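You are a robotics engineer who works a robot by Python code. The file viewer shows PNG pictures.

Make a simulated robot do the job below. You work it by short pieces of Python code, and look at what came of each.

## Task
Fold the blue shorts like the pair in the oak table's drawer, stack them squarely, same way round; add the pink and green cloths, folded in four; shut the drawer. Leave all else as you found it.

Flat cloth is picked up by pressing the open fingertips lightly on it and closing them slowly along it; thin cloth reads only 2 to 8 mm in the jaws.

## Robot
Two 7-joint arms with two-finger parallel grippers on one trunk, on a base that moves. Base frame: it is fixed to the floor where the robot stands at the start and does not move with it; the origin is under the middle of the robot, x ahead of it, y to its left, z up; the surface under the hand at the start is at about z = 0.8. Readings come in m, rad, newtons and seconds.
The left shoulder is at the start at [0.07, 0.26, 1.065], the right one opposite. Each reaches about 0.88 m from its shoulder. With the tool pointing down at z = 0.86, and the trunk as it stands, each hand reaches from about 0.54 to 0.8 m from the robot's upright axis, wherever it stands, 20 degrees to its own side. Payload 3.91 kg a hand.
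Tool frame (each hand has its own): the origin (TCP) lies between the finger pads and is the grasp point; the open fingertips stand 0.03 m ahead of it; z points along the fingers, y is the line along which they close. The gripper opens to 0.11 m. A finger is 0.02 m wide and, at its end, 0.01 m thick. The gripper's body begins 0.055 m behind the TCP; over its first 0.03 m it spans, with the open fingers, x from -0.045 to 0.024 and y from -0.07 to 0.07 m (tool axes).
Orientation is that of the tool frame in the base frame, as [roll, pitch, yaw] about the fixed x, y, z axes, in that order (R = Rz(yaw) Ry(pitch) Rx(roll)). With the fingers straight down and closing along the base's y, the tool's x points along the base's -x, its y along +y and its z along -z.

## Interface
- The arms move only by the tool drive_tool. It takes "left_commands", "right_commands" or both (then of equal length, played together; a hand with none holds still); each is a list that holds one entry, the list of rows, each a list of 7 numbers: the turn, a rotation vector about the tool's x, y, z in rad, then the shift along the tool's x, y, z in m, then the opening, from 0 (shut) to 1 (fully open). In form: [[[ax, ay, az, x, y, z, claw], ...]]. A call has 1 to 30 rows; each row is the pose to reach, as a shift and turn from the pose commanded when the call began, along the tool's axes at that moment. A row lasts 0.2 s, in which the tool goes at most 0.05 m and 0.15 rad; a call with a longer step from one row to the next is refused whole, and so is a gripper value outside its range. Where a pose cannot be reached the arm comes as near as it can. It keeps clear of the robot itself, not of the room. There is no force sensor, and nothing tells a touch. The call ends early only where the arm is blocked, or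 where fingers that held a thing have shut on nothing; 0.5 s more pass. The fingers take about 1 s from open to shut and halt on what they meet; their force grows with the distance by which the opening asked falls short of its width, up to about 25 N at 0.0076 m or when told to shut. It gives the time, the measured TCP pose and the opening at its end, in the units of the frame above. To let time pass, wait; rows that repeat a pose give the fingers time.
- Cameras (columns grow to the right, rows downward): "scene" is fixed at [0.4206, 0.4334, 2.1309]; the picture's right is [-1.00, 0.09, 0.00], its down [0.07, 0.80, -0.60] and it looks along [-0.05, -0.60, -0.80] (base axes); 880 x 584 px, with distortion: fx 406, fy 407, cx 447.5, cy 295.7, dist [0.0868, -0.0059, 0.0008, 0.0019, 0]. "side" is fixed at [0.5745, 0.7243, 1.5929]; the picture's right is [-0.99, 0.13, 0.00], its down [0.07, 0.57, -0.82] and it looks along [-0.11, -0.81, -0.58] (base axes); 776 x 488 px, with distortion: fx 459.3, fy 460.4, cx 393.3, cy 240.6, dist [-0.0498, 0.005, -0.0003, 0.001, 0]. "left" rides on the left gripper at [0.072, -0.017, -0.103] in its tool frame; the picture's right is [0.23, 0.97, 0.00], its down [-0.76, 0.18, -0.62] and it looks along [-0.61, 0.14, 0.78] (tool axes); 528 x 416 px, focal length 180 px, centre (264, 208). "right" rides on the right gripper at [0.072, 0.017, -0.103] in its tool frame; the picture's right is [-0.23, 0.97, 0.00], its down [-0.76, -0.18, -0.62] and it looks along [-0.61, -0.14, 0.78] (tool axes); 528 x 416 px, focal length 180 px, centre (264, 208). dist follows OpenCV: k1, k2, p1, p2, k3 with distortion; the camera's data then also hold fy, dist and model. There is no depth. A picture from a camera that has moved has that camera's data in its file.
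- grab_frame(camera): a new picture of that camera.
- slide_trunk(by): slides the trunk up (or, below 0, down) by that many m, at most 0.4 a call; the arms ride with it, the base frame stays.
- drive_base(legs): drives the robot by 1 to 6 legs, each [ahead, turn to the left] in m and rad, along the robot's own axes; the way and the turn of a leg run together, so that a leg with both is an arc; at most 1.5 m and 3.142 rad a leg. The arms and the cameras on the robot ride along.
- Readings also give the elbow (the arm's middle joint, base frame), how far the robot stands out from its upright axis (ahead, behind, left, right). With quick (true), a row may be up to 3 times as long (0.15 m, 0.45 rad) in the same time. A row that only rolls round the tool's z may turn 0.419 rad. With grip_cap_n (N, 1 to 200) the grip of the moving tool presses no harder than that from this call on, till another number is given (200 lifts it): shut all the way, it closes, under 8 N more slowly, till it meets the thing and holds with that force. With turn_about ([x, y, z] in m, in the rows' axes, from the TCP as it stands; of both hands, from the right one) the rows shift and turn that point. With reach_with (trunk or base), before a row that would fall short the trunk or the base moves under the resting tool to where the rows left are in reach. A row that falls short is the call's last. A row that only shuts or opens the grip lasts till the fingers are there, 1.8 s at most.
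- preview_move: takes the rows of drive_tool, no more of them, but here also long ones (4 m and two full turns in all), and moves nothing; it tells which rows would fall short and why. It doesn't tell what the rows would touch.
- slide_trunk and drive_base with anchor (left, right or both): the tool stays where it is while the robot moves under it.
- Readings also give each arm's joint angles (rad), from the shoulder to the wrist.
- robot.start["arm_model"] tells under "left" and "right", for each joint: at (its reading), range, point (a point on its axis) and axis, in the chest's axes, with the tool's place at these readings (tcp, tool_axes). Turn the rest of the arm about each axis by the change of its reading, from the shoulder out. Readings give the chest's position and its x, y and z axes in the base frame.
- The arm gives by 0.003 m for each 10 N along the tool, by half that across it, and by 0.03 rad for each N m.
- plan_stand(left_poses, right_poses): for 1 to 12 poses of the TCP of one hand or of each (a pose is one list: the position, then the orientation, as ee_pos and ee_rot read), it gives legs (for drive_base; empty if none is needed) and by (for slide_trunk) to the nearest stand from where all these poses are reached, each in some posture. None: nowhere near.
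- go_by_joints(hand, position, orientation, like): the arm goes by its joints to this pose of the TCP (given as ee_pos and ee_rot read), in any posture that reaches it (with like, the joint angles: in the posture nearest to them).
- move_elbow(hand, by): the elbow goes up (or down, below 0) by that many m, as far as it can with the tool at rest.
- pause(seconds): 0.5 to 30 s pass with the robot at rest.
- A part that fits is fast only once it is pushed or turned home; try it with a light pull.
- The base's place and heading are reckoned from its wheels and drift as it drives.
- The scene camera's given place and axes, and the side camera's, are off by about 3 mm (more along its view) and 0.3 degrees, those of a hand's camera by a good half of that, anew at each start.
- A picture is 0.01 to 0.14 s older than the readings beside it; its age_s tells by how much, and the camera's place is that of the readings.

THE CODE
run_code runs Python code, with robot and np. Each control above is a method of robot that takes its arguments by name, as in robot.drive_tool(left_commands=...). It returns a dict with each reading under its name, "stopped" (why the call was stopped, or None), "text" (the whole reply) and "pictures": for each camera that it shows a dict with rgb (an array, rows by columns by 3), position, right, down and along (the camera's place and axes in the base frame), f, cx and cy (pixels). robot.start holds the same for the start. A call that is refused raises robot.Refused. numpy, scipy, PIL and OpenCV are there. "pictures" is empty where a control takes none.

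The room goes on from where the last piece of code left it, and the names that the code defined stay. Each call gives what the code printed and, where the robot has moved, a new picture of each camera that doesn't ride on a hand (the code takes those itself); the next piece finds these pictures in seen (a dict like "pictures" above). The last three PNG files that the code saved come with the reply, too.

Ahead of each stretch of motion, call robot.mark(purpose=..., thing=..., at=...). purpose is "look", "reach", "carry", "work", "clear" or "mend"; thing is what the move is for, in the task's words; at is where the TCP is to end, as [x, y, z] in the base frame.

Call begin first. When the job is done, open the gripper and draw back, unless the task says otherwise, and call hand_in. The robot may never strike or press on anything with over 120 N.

Request:
begin()

```text
The code runs in /workdir/runs/start0.
time: 0.0
left_ee_pos: [0.5781, 0.2576, 0.9807]
left_ee_rot: [3.142, 0.0, 3.142]
left_opening: 0.11
left_joint angles: [2.244, 0.389, -2.238, 1.501, -1.248, 0.641, 2.574]
left_elbow: [0.363, 0.381, 1.274]
right_ee_pos: [0.5729, -0.2082, 0.9124]
right_ee_rot: [3.142, 0.0, 3.142]
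right_opening: 0.11
right_joint angles: [2.037, 0.379, -2.028, 1.553, -1.306, 0.435, 2.705]
right_elbow: [0.399, -0.374, 1.215]
trunk travel left (down, up): [-0.575, 0.365]
robot x, y, heading: [-0.0006, -0.0025, 0.0]
stands out: [0.63, 0.28, 0.46, 0.45]
chest position: [0.0002, 0.0, 1.0647]
chest axes: [[1.0, 0.0, -0.0002], [0.0, 1.0, 0.0], [0.0002, 0.0, 1.0]]
at 0 s; pictures: scene, side
```

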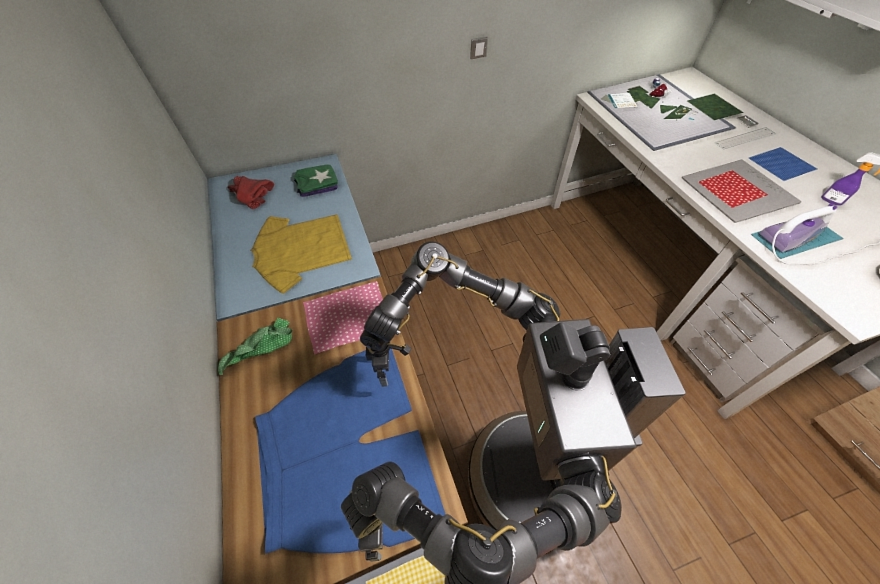

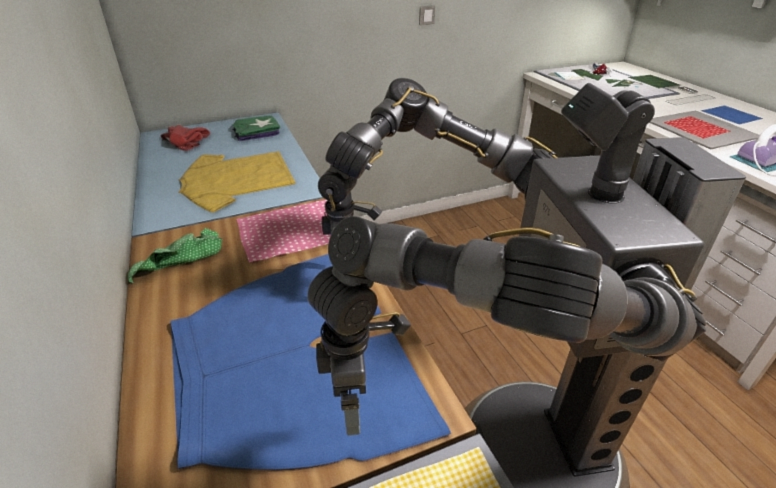

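```python
from PIL import Image
import os
print(robot.start.keys())
print(os.getcwd())
def save(p,name,scale=1,crop=None):
    im=Image.fromarray(p['rgb'] if isinstance(p,dict) else p)
    if crop: im=im.crop(crop)
    if scale!=1: im=im.resize((int(im.width*scale),int(im.height*scale)),Image.LANCZOS)
    im.save(name)
P={}
for c in ['left','right','scene','side']:
    r=robot.grab_frame(camera=c)
    P[c]=r['pictures'][c]
    print(c,{k:v for k,v in P[c].items() if k!='rgb'})
save(P['scene'],'scene.png',2)
save(P['left'],'left.png',2)
save(P['right'],'right.png',2)
print(robot.start['arm_model'])
print([m for m in dir(robot) if not m.startswith('_')])
```

```text
dict_keys(['stopped', 'text', 'time', 'left_ee_pos', 'left_ee_rot', 'left_opening', 'left_joint angles', 'left_elbow', 'right_ee_pos', 'right_ee_rot', 'right_opening', 'right_joint angles', 'right_elbow', 'trunk travel left (down, up)', 'robot x, y, heading', 'stands out', 'chest position', 'chest axes', 'pictures', 'arm_model'])
/workdir/runs/start0
left {'position': array([0.5056, 0.2417, 1.0847]), 'right': array([-2.261e-01,  9.741e-01, -8.000e-04]), 'down': array([0.7611, 0.1773, 0.6239]), 'along': array([ 0.6079,  0.1405, -0.7815]), 'f': 180.1, 'cx': 264.0, 'cy': 208.0, 'age_s': 0.037}
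right {'position': array([ 0.5011, -0.1902,  1.0148]), 'right': array([ 2.284e-01,  9.736e-01, -6.000e-04]), 'down': array([ 0.7605, -0.178 ,  0.6245]), 'along': array([ 0.6079, -0.143 , -0.781 ]), 'f': 180.1, 'cx': 264.0, 'cy': 208.0, 'age_s': 0.022}
scene {'position': array([0.4206, 0.4334, 2.1309]), 'right': array([-0.996 ,  0.0895,  0.    ]), 'down': array([ 0.0718,  0.7982, -0.5981]), 'along': array([-0.0536, -0.5957, -0.8014]), 'f': 406.0, 'cx': 447.5, 'cy': 295.7, 'fy': 407.0, 'dist': array([ 0.0868, -0.0059,  0.0008,  0.0019,  0.    ]), 'model': 'radial', 'age_s': 0.041}
side {'position': array([0.5745, 0.7243, 1.5929]), 'right': array([-0.9915,  0.1299,  0.    ]), 'down': array([ 0.075 ,  0.5729, -0.8162]), 'along': array([-0.106 , -0.8093, -0.5778]), 'f': 459.3, 'cx': 393.3, 'cy': 240.6, 'fy': 460.4, 'dist': array([-0.0498,  0.005 , -0.0003,  0.001 ,  0.    ]), 'model': 'radial', 'age_s': 0.026}
{'left': {'at': [2.24449, 0.38991, -2.23734, 1.50029, -1.24721, 0.63966, 2.57471], 'range': [[-1.15192, 2.96706], [-0.40143, 2.56563], [-2.56563, 2.56563], [0.03491, 2.51327], [-1.46608, 1.46608], [-2.00713, 2.00713], [-3.00197, 3.00197]], 'point': [[0.0698, 0.1878, 0.0001], [0.0698, 0.2601, 0.0001], [0.1518, 0.3033, 0.0656], [0.3625, 0.3814, 0.2093], [0.5387, 0.2327, 0.1686], [0.5777, 0.2575, 0.1063], [0.5777, 0.2575, 0.0513]], 'axis': [[0.0, -1.0, 0.0], [-0.624, 0.0, 0.7814], [-0.7228, -0.3801, -0.5772], [0.3068, 0.5719, -0.7608], [-0.6773, -0.4304, -0.5967], [-0.5365, 0.8439, 0.0002], [0.0003, 0.0, 1.0]], 'slides': [False, False, False, False, False, False, False], 'tcp': [0.5776, 0.2575, -0.0837], 'tool_axes': [[-1.0, 0.0006, 0.0003], [0.0006, 1.0, 0.0], [-0.0003, 0.0, -1.0]]}, 'right': {'at': [2.0368, 0.37891, -2.02825, 1.55334, -1.30533, 0.43529, 2.70456], 'range':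 [[-1.15192, 2.96706], [-0.40143, 2.56563], [-2.56563, 2.56563], [0.03491, 2.51327], [-1.46608, 1.46608], [-2.00713, 2.00713], [-3.00197, 3.00197]], 'point': [[0.0698, -0.1878, 0.0001], [0.0698, -0.2602, 0.0001], [0.164, -0.3022, 0.0475], [0.3992, -0.3743, 0.1505], [0.5429, -0.1943, 0.1083], [0.5725, -0.2082, 0.038], [0.5725, -0.2082, -0.017]], 'axis': [[0.0, -1.0, 0.0], [0.4494, 0.0, -0.8933], [0.8299, -0.3699, 0.4176], [-0.2573, 0.4103, 0.8749], [0.8212, -0.3844, 0.4218], [0.424, 0.9056, -0.0002], [0.0, -0.0003, -1.0]], 'slides': [False, False, False, False, False, False, False], 'tcp': [0.5725, -0.2082, -0.152], 'tool_axes': [[-1.0, 0.0008, 0.0], [0.0008, 1.0, -0.0003], [0.0, -0.0003, -1.0]]}}
['Refused', 'start']
at 0 s; pictures: scene.png, left.png, right.png
```

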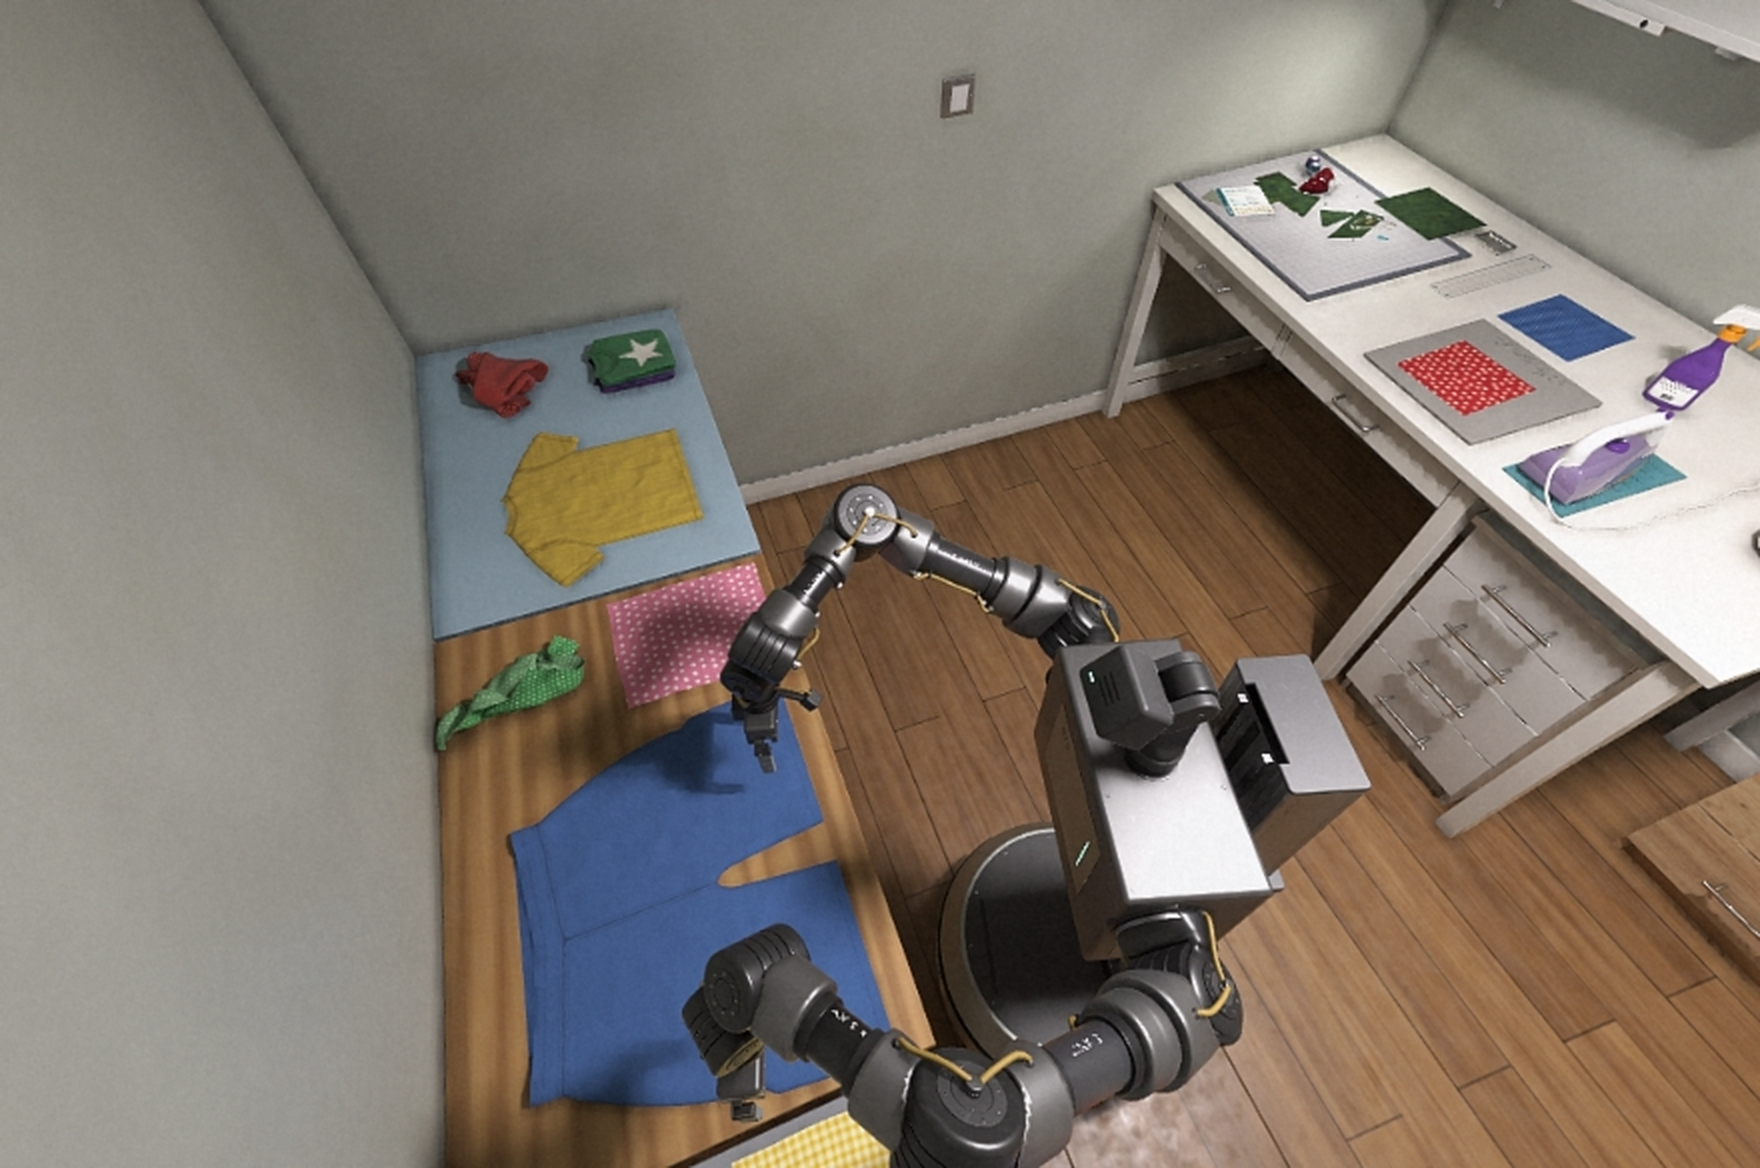

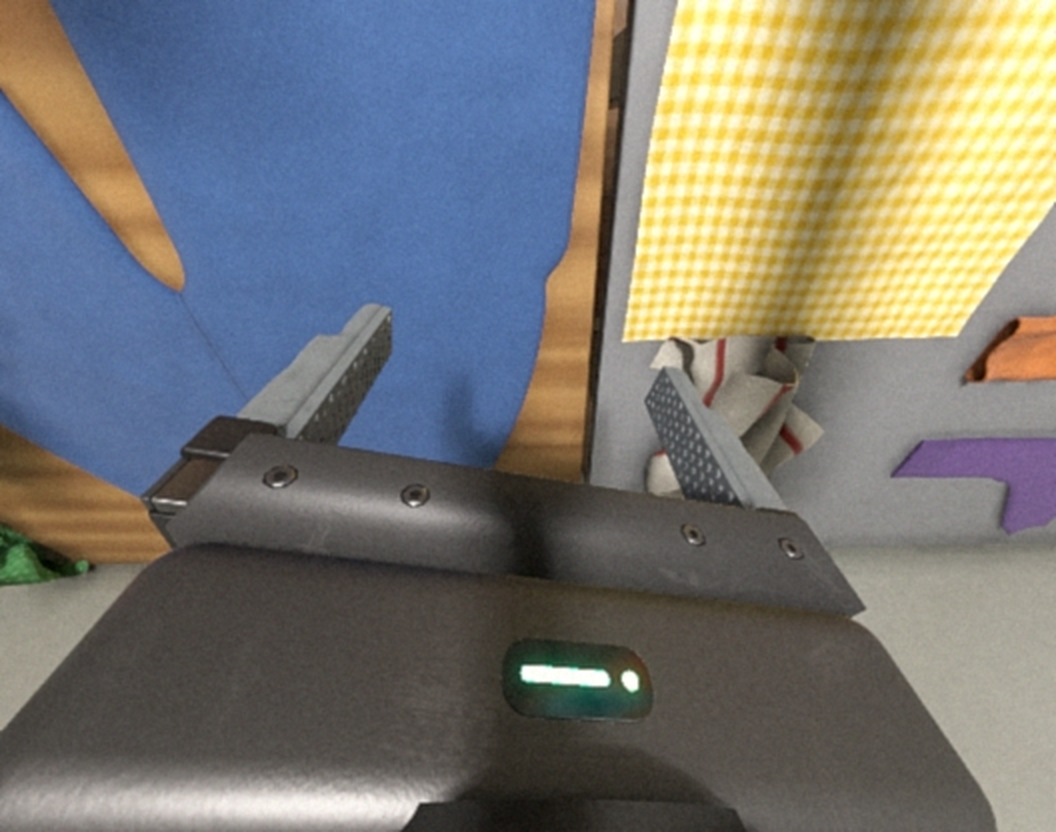

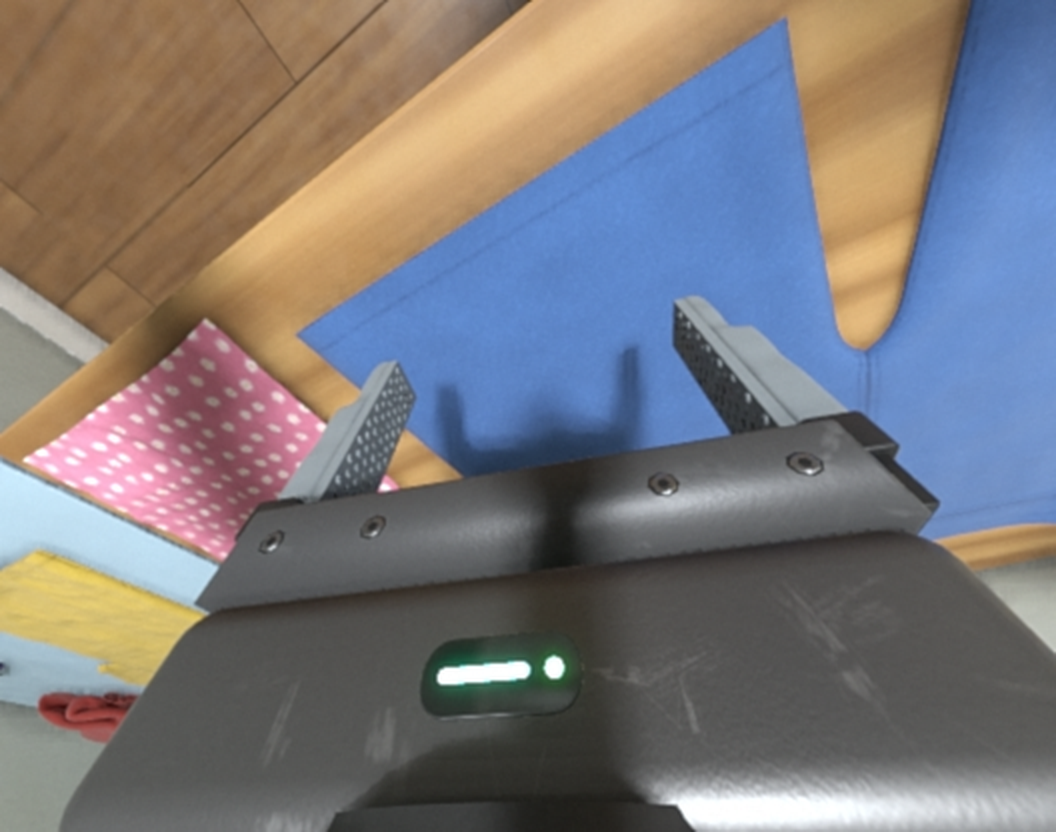

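```python
import cv2
from scipy.spatial.transform import Rotation as Rot
def camK(p):
    return np.array([[p['f'],0,p['cx']],[0,p.get('fy',p['f']),p['cy']],[0,0,1.]]), np.array(p.get('dist',np.zeros(5)),float)
def camR(p): return np.array([p['right'],p['down'],p['along']])
def proj(p,X):
    X=np.atleast_2d(np.array(X,float)); K,D=camK(p)
    c=(X-p['position'])@camR(p).T
    uv,_=cv2.projectPoints(c.reshape(-1,1,3),np.zeros(3),np.zeros(3),K,D)
    uv=uv.reshape(-1,2); uv[c[:,2]<=0.01]=-1e4
    return uv
def ray(p,u,v):
    K,D=camK(p)
    n=cv2.undistortPointsIter(np.array([[[u,v]]],float),K,D,None,None,(cv2.TERM_CRITERIA_COUNT|cv2.TERM_CRITERIA_EPS,100,1e-10)).ravel()
    d=camR(p).T@np.array([n[0],n[1],1.]); return d/np.linalg.norm(d)
def onz(p,u,v,z=0.8):
    d=ray(p,u,v); return p['position']+d*(z-p['position'][2])/d[2]
def tri(obs):
    A=np.zeros((3,3));b=np.zeros(3)
    for p,u,v in obs:
        d=ray(p,u,v);M=np.eye(3)-np.outer(d,d);A+=M;b+=M@p['position']
    X=np.linalg.solve(A,b)
    return X,[np.round(proj(p,X)[0]-[u,v],1) for p,u,v in obs]
def ortho(p,z=0.8,xr=(0.3,1.15),yr=(-0.9,0.6),res=0.001,grid=0.1,name=None):
    # picture: up = +x, left = +y
    xs=np.arange(xr[1],xr[0],-res); ys=np.arange(yr[1],yr[0],-res)
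    XX,YY=np.meshgrid(xs,ys,indexing='ij')
    c=(np.stack([XX.ravel(),YY.ravel(),np.full(XX.size,z)],1)-p['position'])@camR(p).T
    K,D=camK(p); a=c[:,0]/c[:,2]; b=c[:,1]/c[:,2]; r2=a*a+b*b
    k=1+D[0]*r2+D[1]*r2**2+D[4]*r2**3
    u=K[0,0]*(a*k+2*D[2]*a*b+D[3]*(r2+2*a*a))+K[0,2]; v=K[1,1]*(b*k+D[2]*(r2+2*b*b)+2*D[3]*a*b)+K[1,2]
    bad=(c[:,2]<0.01)|(r2>5); u[bad]=-10;v[bad]=-10
    im=cv2.remap(p['rgb'],u.reshape(XX.shape).astype(np.float32),v.reshape(XX.shape).astype(np.float32),cv2.INTER_CUBIC)
    im=np.ascontiguousarray(im)
    if grid:
        ov=im.copy()
        for x in np.arange(np.ceil(xr[0]/grid)*grid,xr[1],grid):
            r=int(round((xr[1]-x)/res)); cv2.line(ov,(0,r),(im.shape[1],r),(255,255,255),1)
        for y in np.arange(np.ceil(yr[0]/grid)*grid,yr[1],grid):
            cc=int(round((yr[1]-y)/res)); cv2.line(ov,(cc,0),(cc,im.shape[0]),(255,255,255),1)
        im=cv2.addWeighted(im,0.7,ov,0.3,0)
        for x in np.arange(np.ceil(xr[0]/grid)*grid,xr[1],grid):
            r=int(round((xr[1]-x)/res)); cv2.putText(im,'%.2f'%x,(2,r-2),0,0.4,(255,255,0),1)
        for y in np.arange(np.ceil(yr[0]/grid)*grid,yr[1],grid):
            cc=int(round((yr[1]-y)/res)); cv2.putText(im,'%.2f'%y,(cc+2,12),0,0.4,(255,255,0),1)
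    if name: Image.fromarray(im).save(name)
    return im
np.set_printoptions(precision=4,suppress=True)
ortho(P['scene'],name='o1.png'); ortho(P['side'],name='o2.png')
save(P['side'],'side.png',2)
```

```text
at 0 s; pictures: o1.png, o2.png, side.png
```

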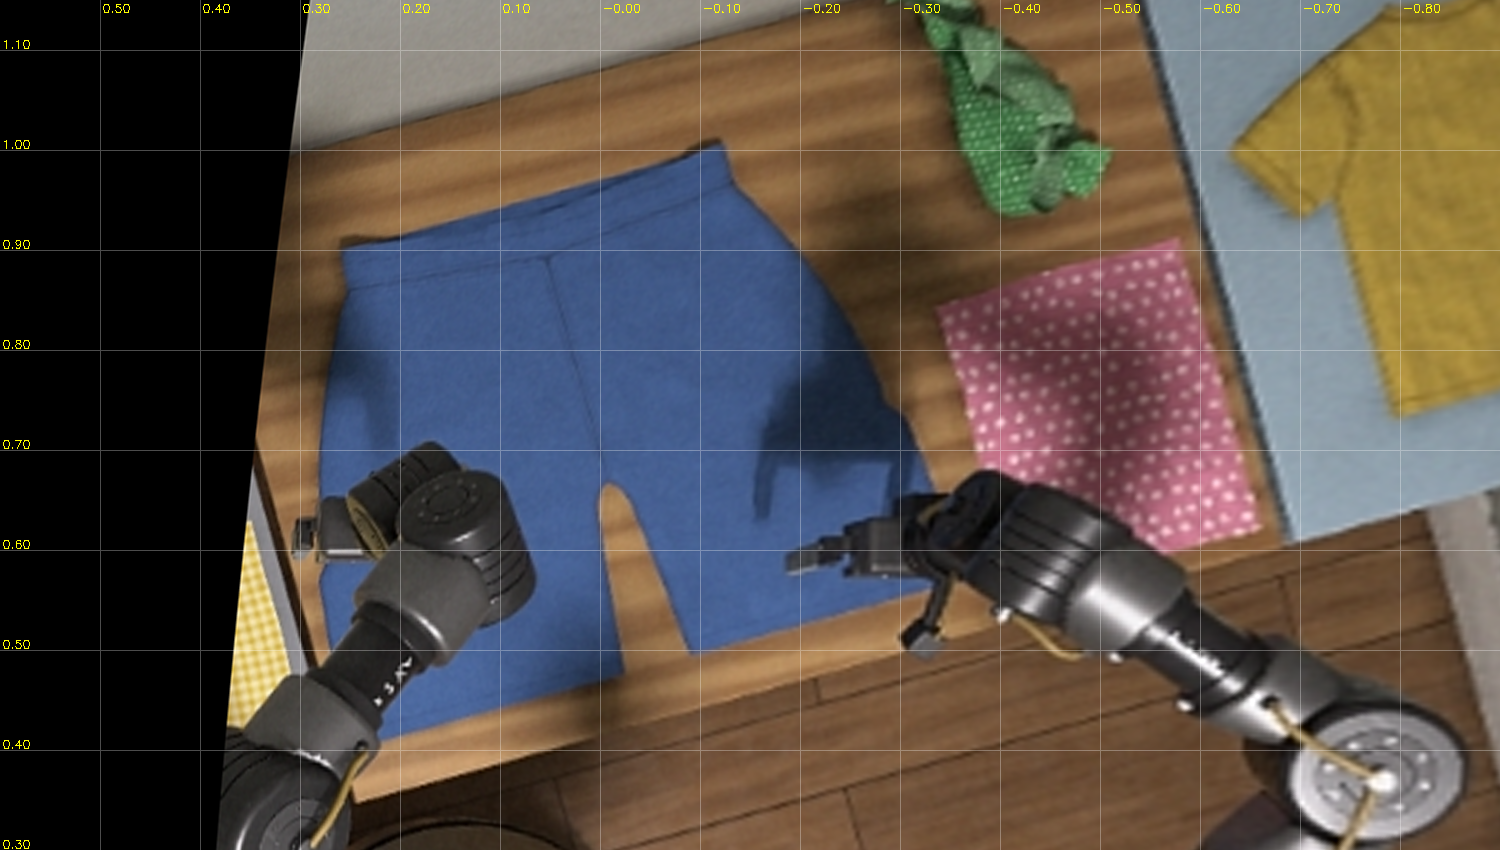

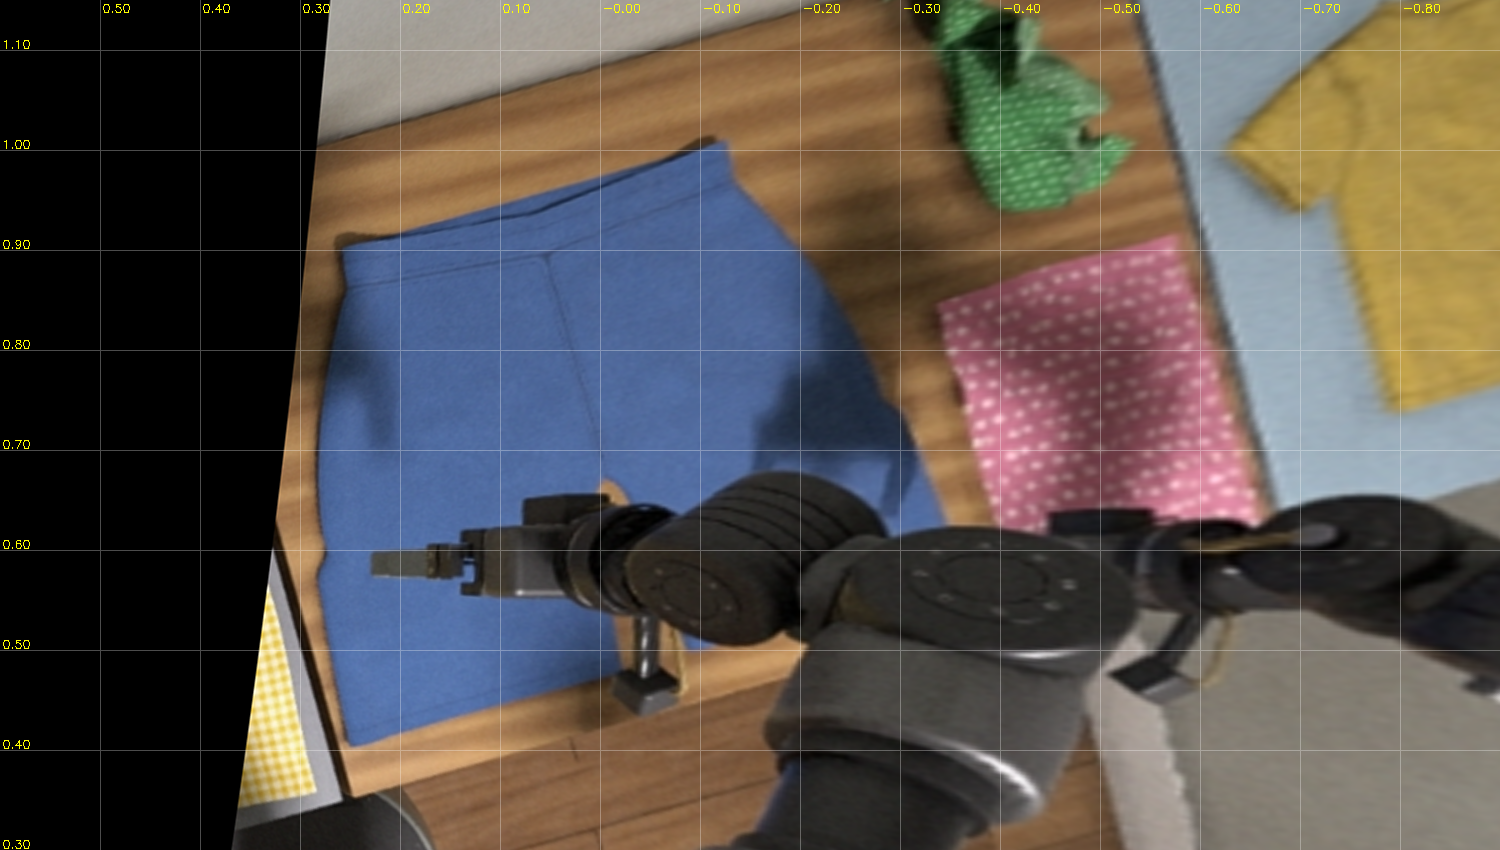

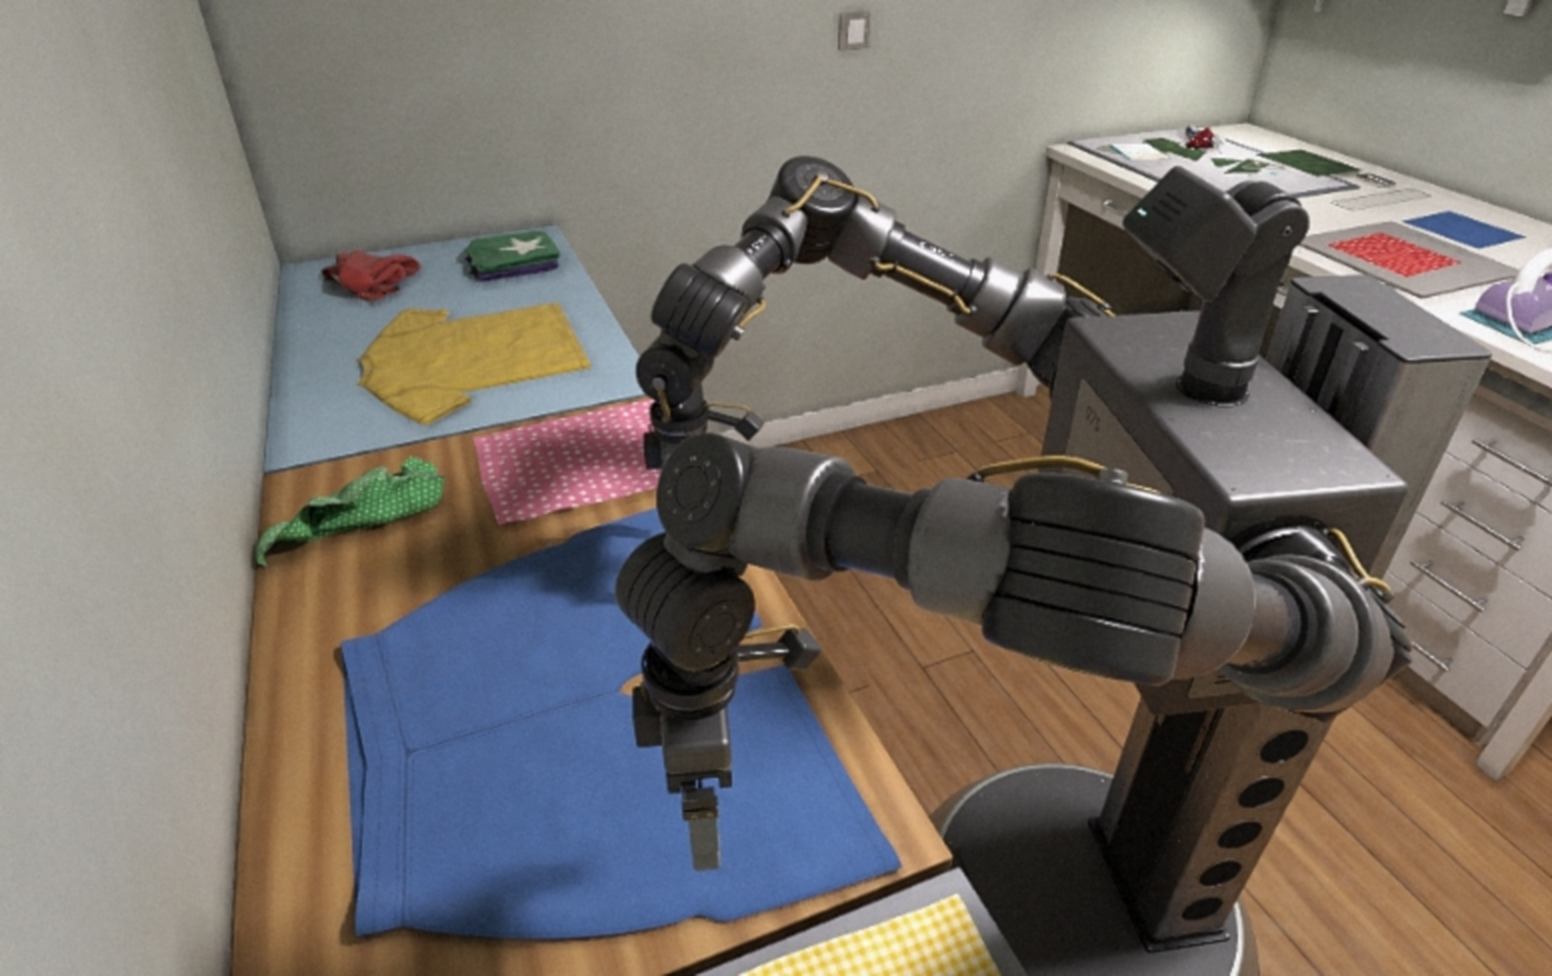

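```python
save(P['scene'],'a.png',5,(620,380,880,584))
a=Image.fromarray(P['scene']['rgb']).crop((205,300,315,390)).resize((880,720),Image.BICUBIC)
b=Image.fromarray(P['side']['rgb']).crop((120,205,230,295)).resize((880,720),Image.BICUBIC)
w=Image.new('RGB',(1760,720));w.paste(a,(0,0));w.paste(b,(880,0));w.save('b.png')
save(P['scene'],'c.png',5,(570,50,880,280))
for nm,(u1,v1),(u2,v2) in [('tableFL',(466,526.5),(476,430)),('shortsWL',(264.5,552.5),(178,467)),('crotch',(359.5,440),(310.5,344.5)),('pinkBL',(315,353),(249.5,261)),('pinkBR',(303.5,301.5),(237,216.5))]:
    print(nm,tri([(P['scene'],u1,v1),(P['side'],u2,v2)]))
```

```text
tableFL (array([0.3546, 0.2557, 0.8071]), [array([-0.5, -0.2]), array([0.8, 0.2])])
shortsWL (array([0.9009, 0.2586, 0.8027]), [array([-0.,  0.]), array([ 0.1, -0. ])])
crotch (array([ 0.6673, -0.0116,  0.7935]), [array([-0.7, -0. ]), array([1. , 0.1])])
pinkBL (array([ 0.8423, -0.3392,  0.8002]), [array([-0.7, -0. ]), array([0.9, 0.1])])
pinkBR (array([ 0.9098, -0.5743,  0.8066]), [array([-0.6, -0. ]), array([0.8, 0.1])])
at 0 s; pictures: a.png, b.png, c.png
```

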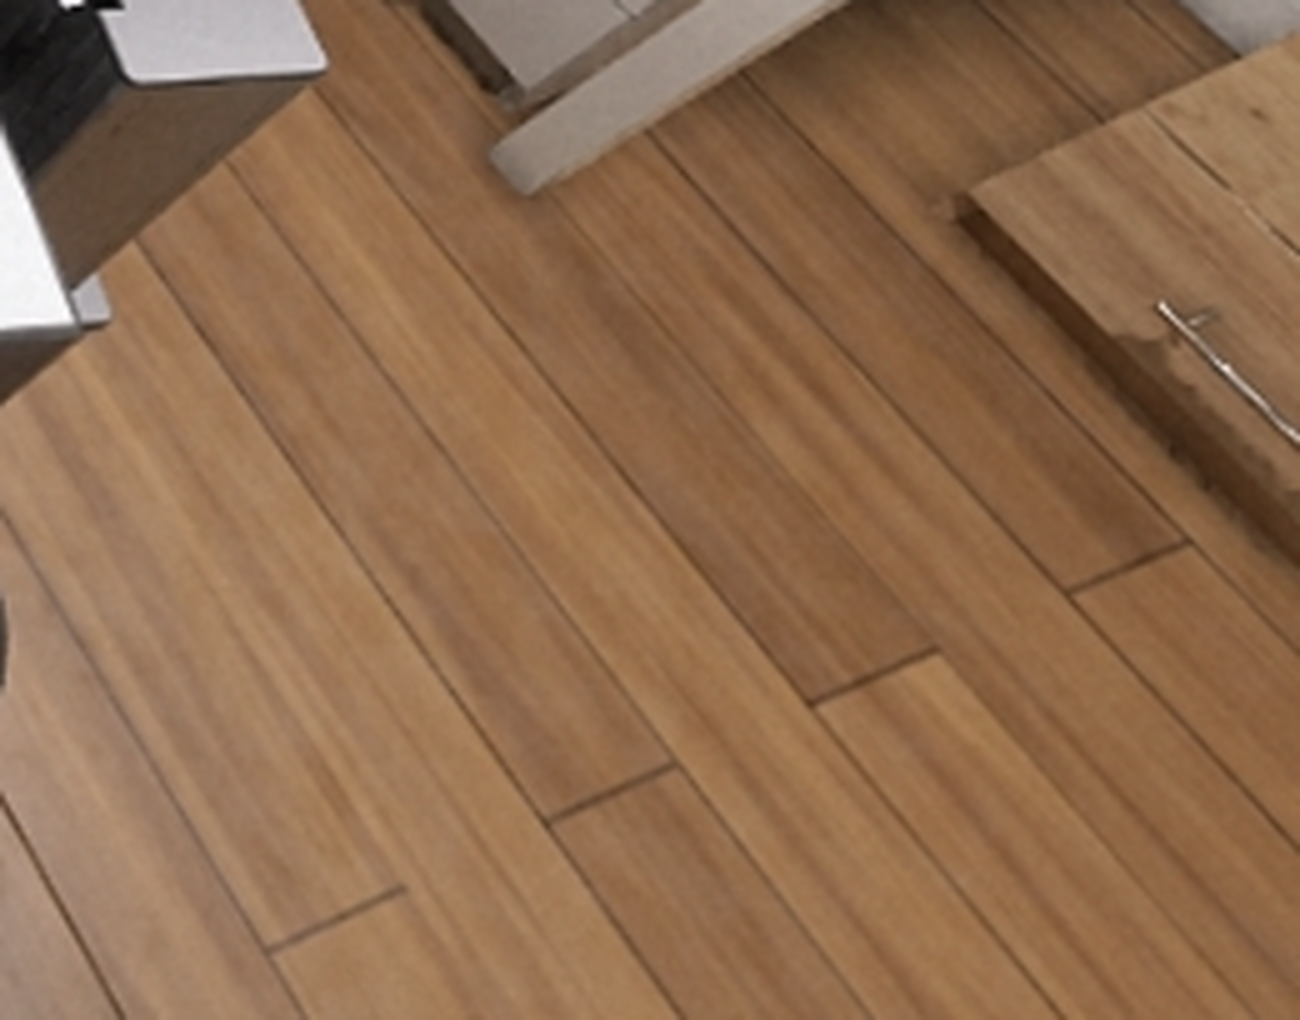

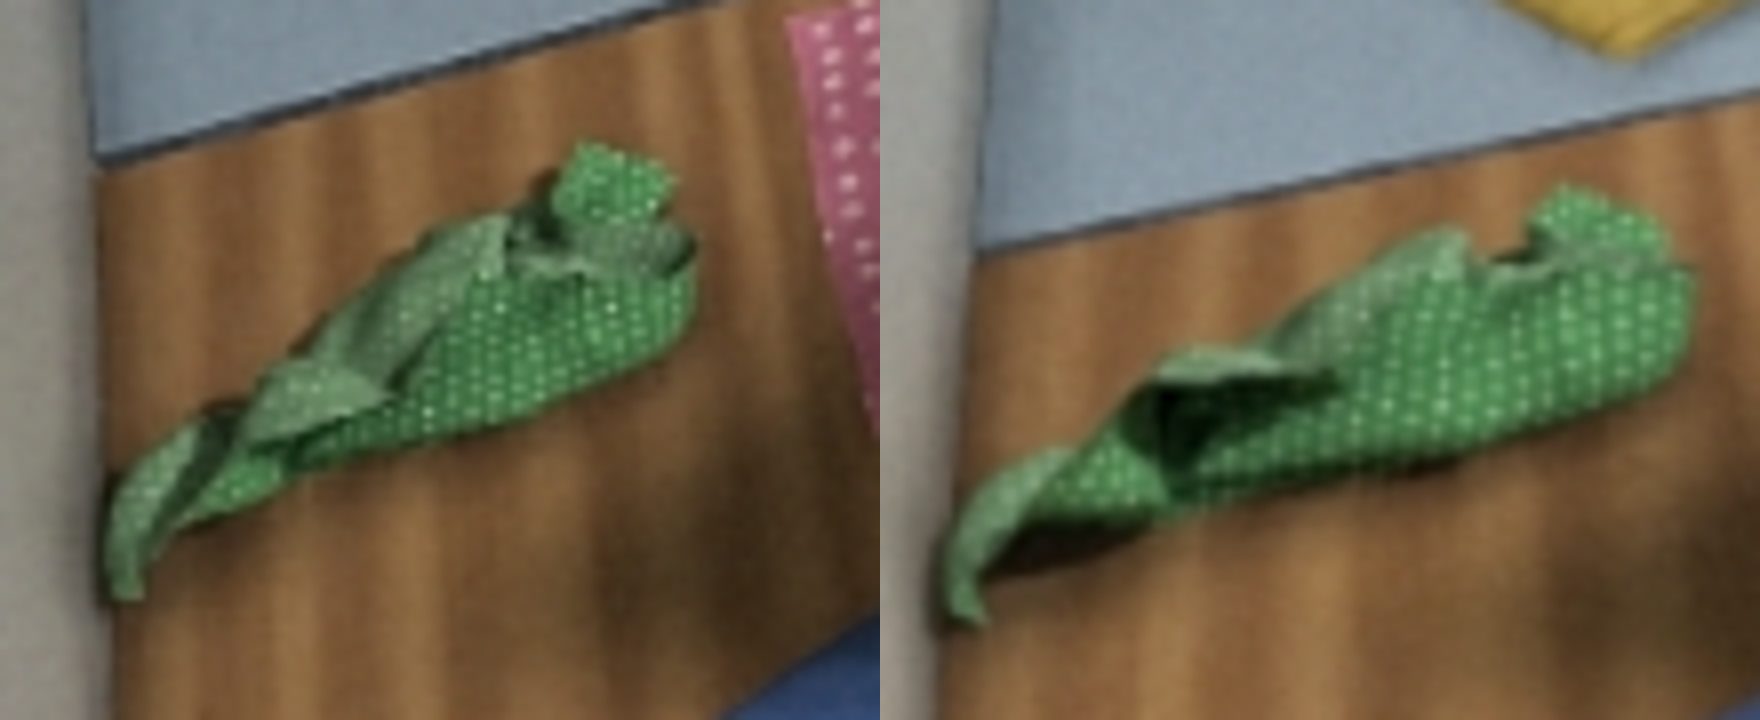

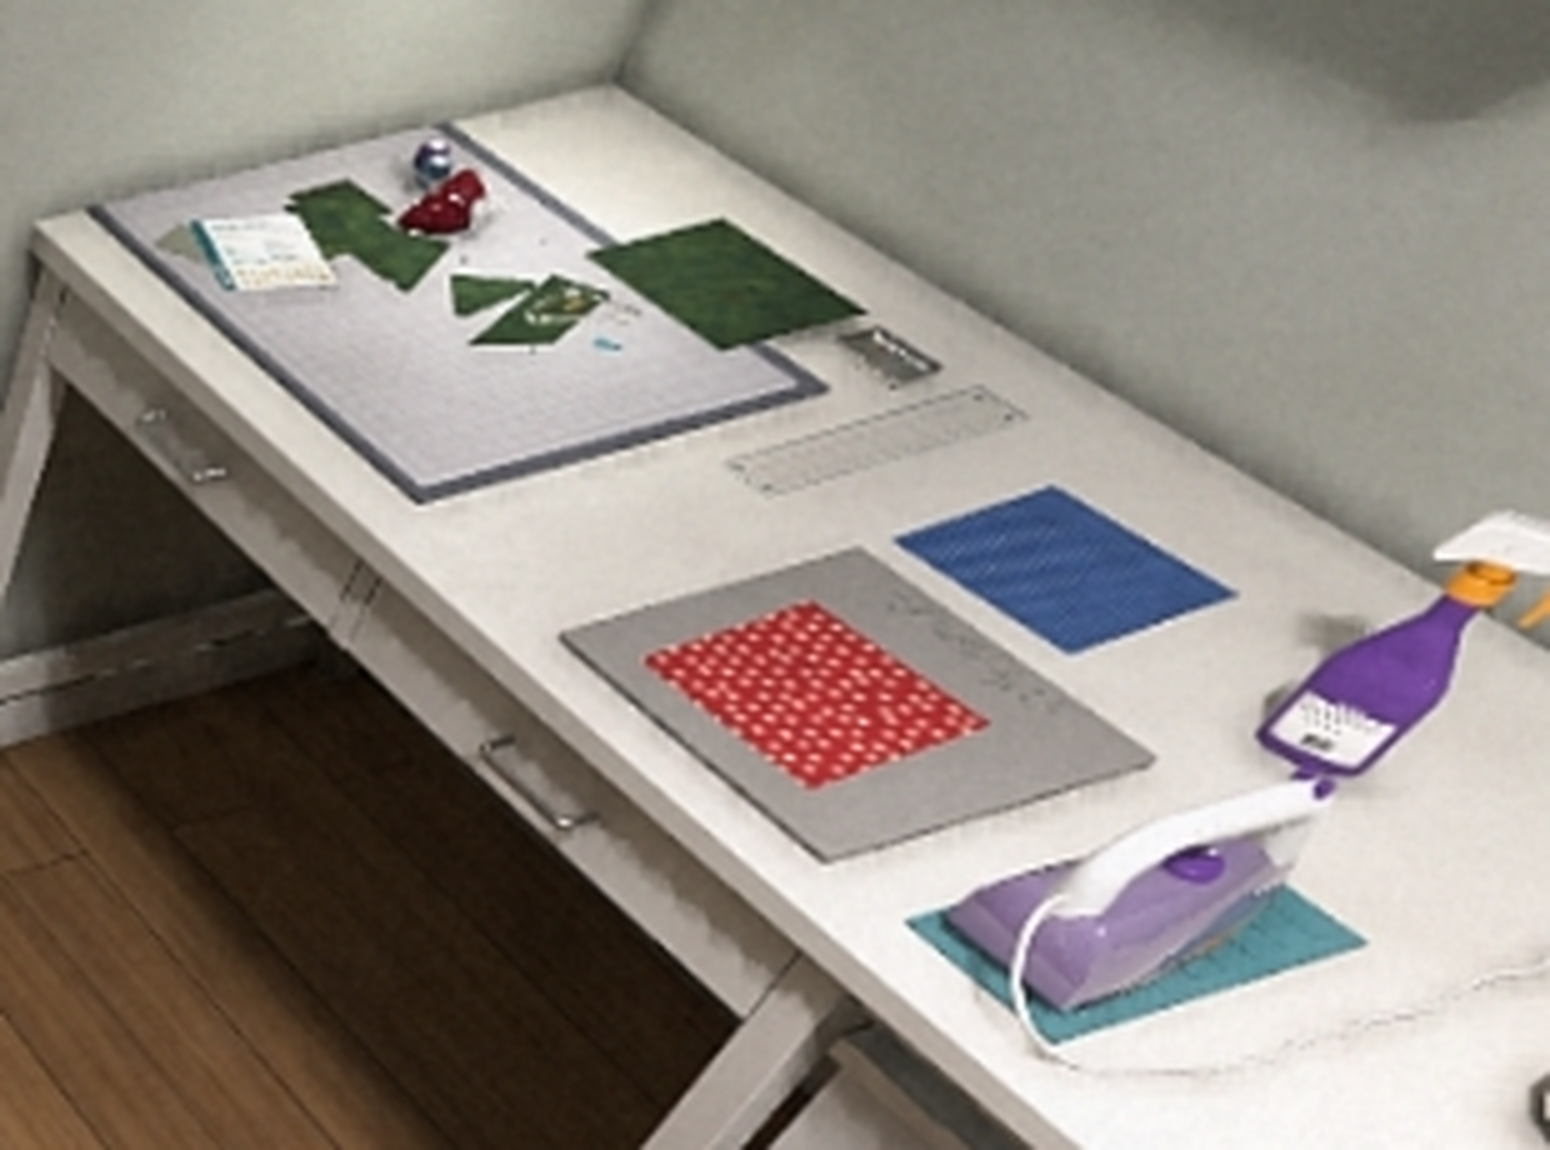

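```python
S=P['scene']
for nm,uv in [('white leg1',(725,418)),('white leg2',(662,340)),('white leg3',(556,208)),('chest corner',(812,423)),('wall',(380,250)),('wall',(550,205))]:
    print(nm,onz(S,*uv,0.0))
for nm,uv in [('white edge',(578,95)),('white edge',(851,343))]: print(nm,onz(S,*uv,0.75),onz(S,*uv,0.9))
TH=np.radians(15.5)
def setTH(t):
    global TH,U,V,RT
    TH=t; U=np.array([np.cos(t),np.sin(t),0]); V=np.array([-np.sin(t),np.cos(t),0]); RT=np.stack([U,V,[0,0,1]],1)
setTH(TH)
def T2B(p): return RT@np.array(p,float)
def B2T(p): return RT.T@np.array(p,float)
def toT(p):
    q=dict(p)
    for k in ['position','right','down','along']: q[k]=RT.T@np.array(p[k])
    return q
ortho(toT(P['scene']),xr=(0.3,1.15),yr=(-0.95,0.3),name='o1.png'); ortho(toT(P['side']),xr=(0.3,1.15),yr=(-0.95,0.3),name='o2.png')
ortho(toT(P['right']),xr=(0.3,1.15),yr=(-0.95,0.3),name='o3.png')
```

```text
white leg1 [-1.0755 -0.2415  0.    ]
white leg2 [-0.9558 -0.7127  0.    ]
white leg3 [-0.6296 -1.9141  0.    ]
chest corner [-1.4745 -0.1941  0.    ]
wall [ 0.7212 -1.5976  0.    ]
wall [-0.5922 -1.9525  0.    ]
white edge [-0.65   -2.1189  0.75  ] [-0.5337 -1.8417  0.9   ]
white edge [-1.1199 -0.248   0.75  ] [-0.9525 -0.174   0.9   ]
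at 0 s; pictures: o1.png, o2.png, o3.png
```

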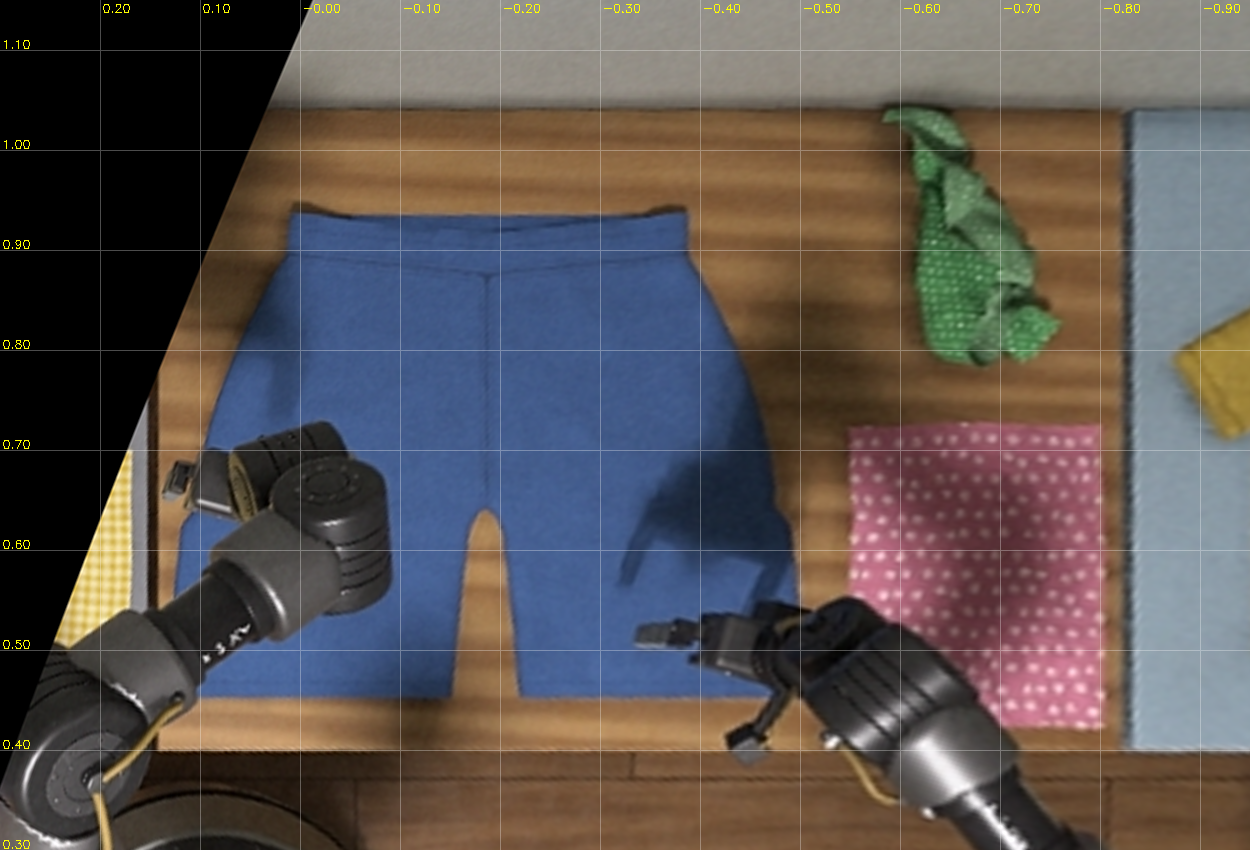

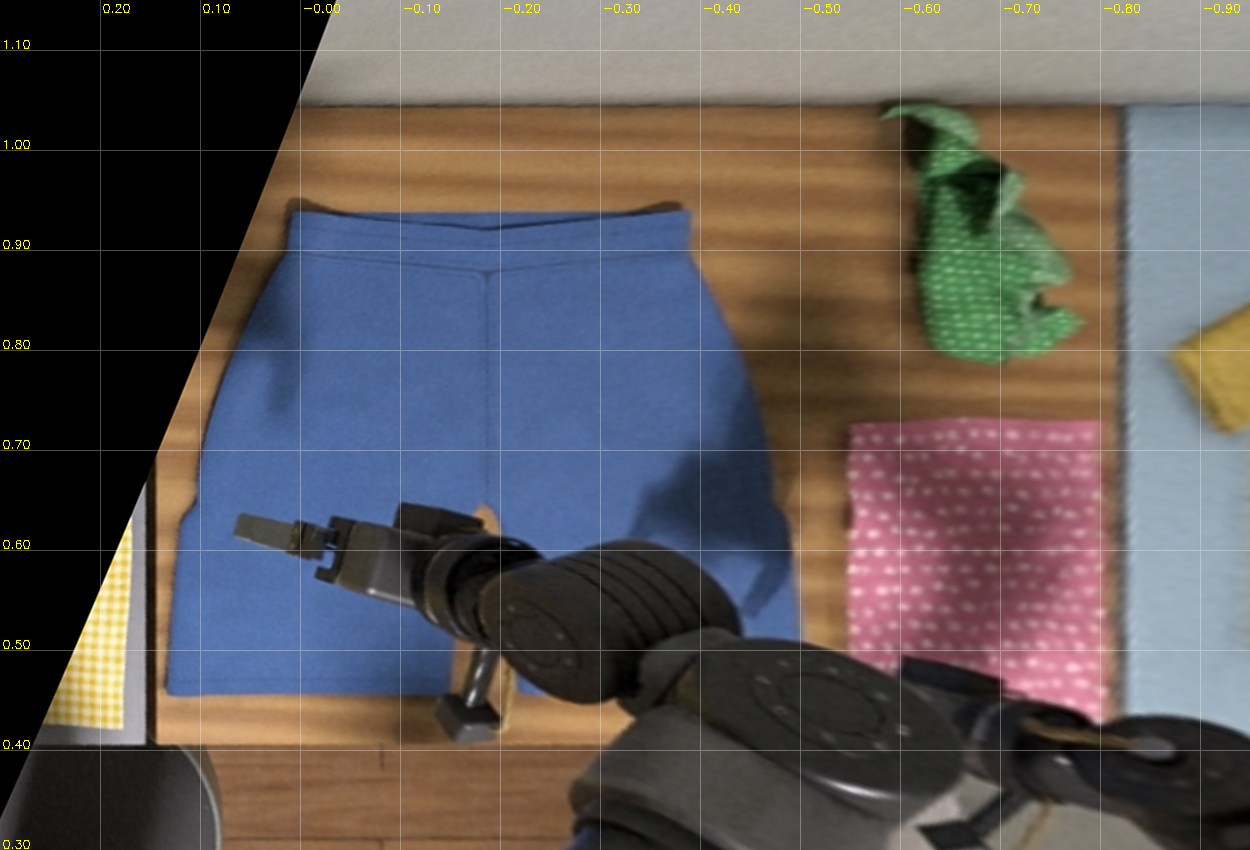

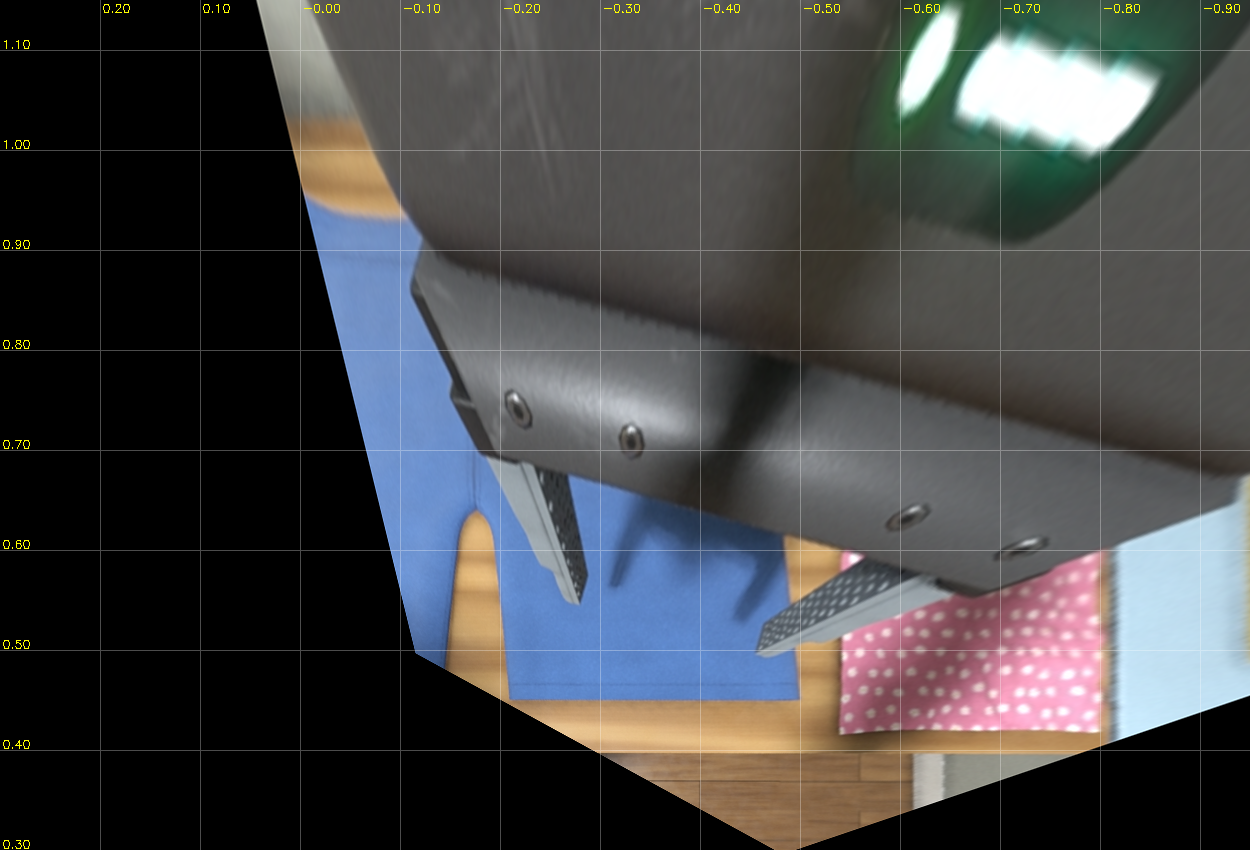

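```python
from scipy.optimize import least_squares
def sim_legs(s,legs):
    x,y,h=s; out=[]
    for a,t in legs:
        for i in range(50):
            x+=a/50*np.cos(h+t/100); y+=a/50*np.sin(h+t/100); h+=t/50; out.append((x,y,h))
    return np.array(out)
ST=dict(robot.start)
def upd(r):
    global ST
    ST=r
    return r
def baseT():
    x,y,h=ST['robot x, y, heading']; p=B2T([x,y,0]); return np.array([p[0],p[1],h-TH])
s=baseT(); print(s)
f=lambda q:(sim_legs(s,[(q[0],q[1]),(q[2],-s[2]-q[1])])[-1,:2]-[-0.36,-0.2]).tolist()+[0.3*(q[0]+0.08)]
q=least_squares(f,[-0.1,0.9,-0.3]).x
legs=[[q[0],q[1]],[q[2],-s[2]-q[1]]]
print(legs,sim_legs(s,legs)[-1])
robot.mark(purpose='reach',thing="the oak table's drawer",at=T2B([0.213,-0.408,0.912]).tolist())
r=upd(robot.drive_base(legs=[[float(a),float(b)] for a,b in legs]))
print(r['text']); print(baseT())
def grab(*cs):
    for c in cs or ['left','right','scene','side']:
        P[c]=robot.grab_frame(camera=c)['pictures'][c]
grab('left','right')
save(P['left'],'left.png',2); save(P['right'],'right.png',2)
```

```text
[-0.0012 -0.0022 -0.2705]
[[np.float64(-0.08), np.float64(1.326977024634522)], [np.float64(-0.3520812807538045), np.float64(-1.056450990575401)]] [-0.36 -0.2  -0.  ]
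time: 7.0
left_ee_pos: [0.1873, 0.1247, 0.9807]
left_ee_rot: [3.142, -0.002, -2.84]
left_opening: 0.11
left_joint angles: [2.243, 0.391, -2.234, 1.497, -1.251, 0.639, 2.573]
left_elbow: [-0.055, 0.178, 1.274]
right_ee_pos: [0.3213, -0.3214, 0.9125]
right_ee_rot: [3.141, 0.0, -2.84]
right_opening: 0.11
right_joint angles: [2.035, 0.379, -2.025, 1.553, -1.309, 0.435, 2.704]
right_elbow: [0.205, -0.532, 1.215]
trunk travel left (down, up): [-0.575, 0.365]
robot x, y, heading: [-0.2896, -0.2959, 0.304]
stands out: [0.63, 0.28, 0.46, 0.45]
chest position: [-0.2873, -0.2938, 1.0647]
chest axes: [[0.9543, 0.2988, -0.0005], [-0.2988, 0.9543, -0.0002], [0.0004, 0.0004, 1.0]]
[-0.3581 -0.2077  0.0335]
at 7 s; pictures: scene, side, left.png, right.png
```

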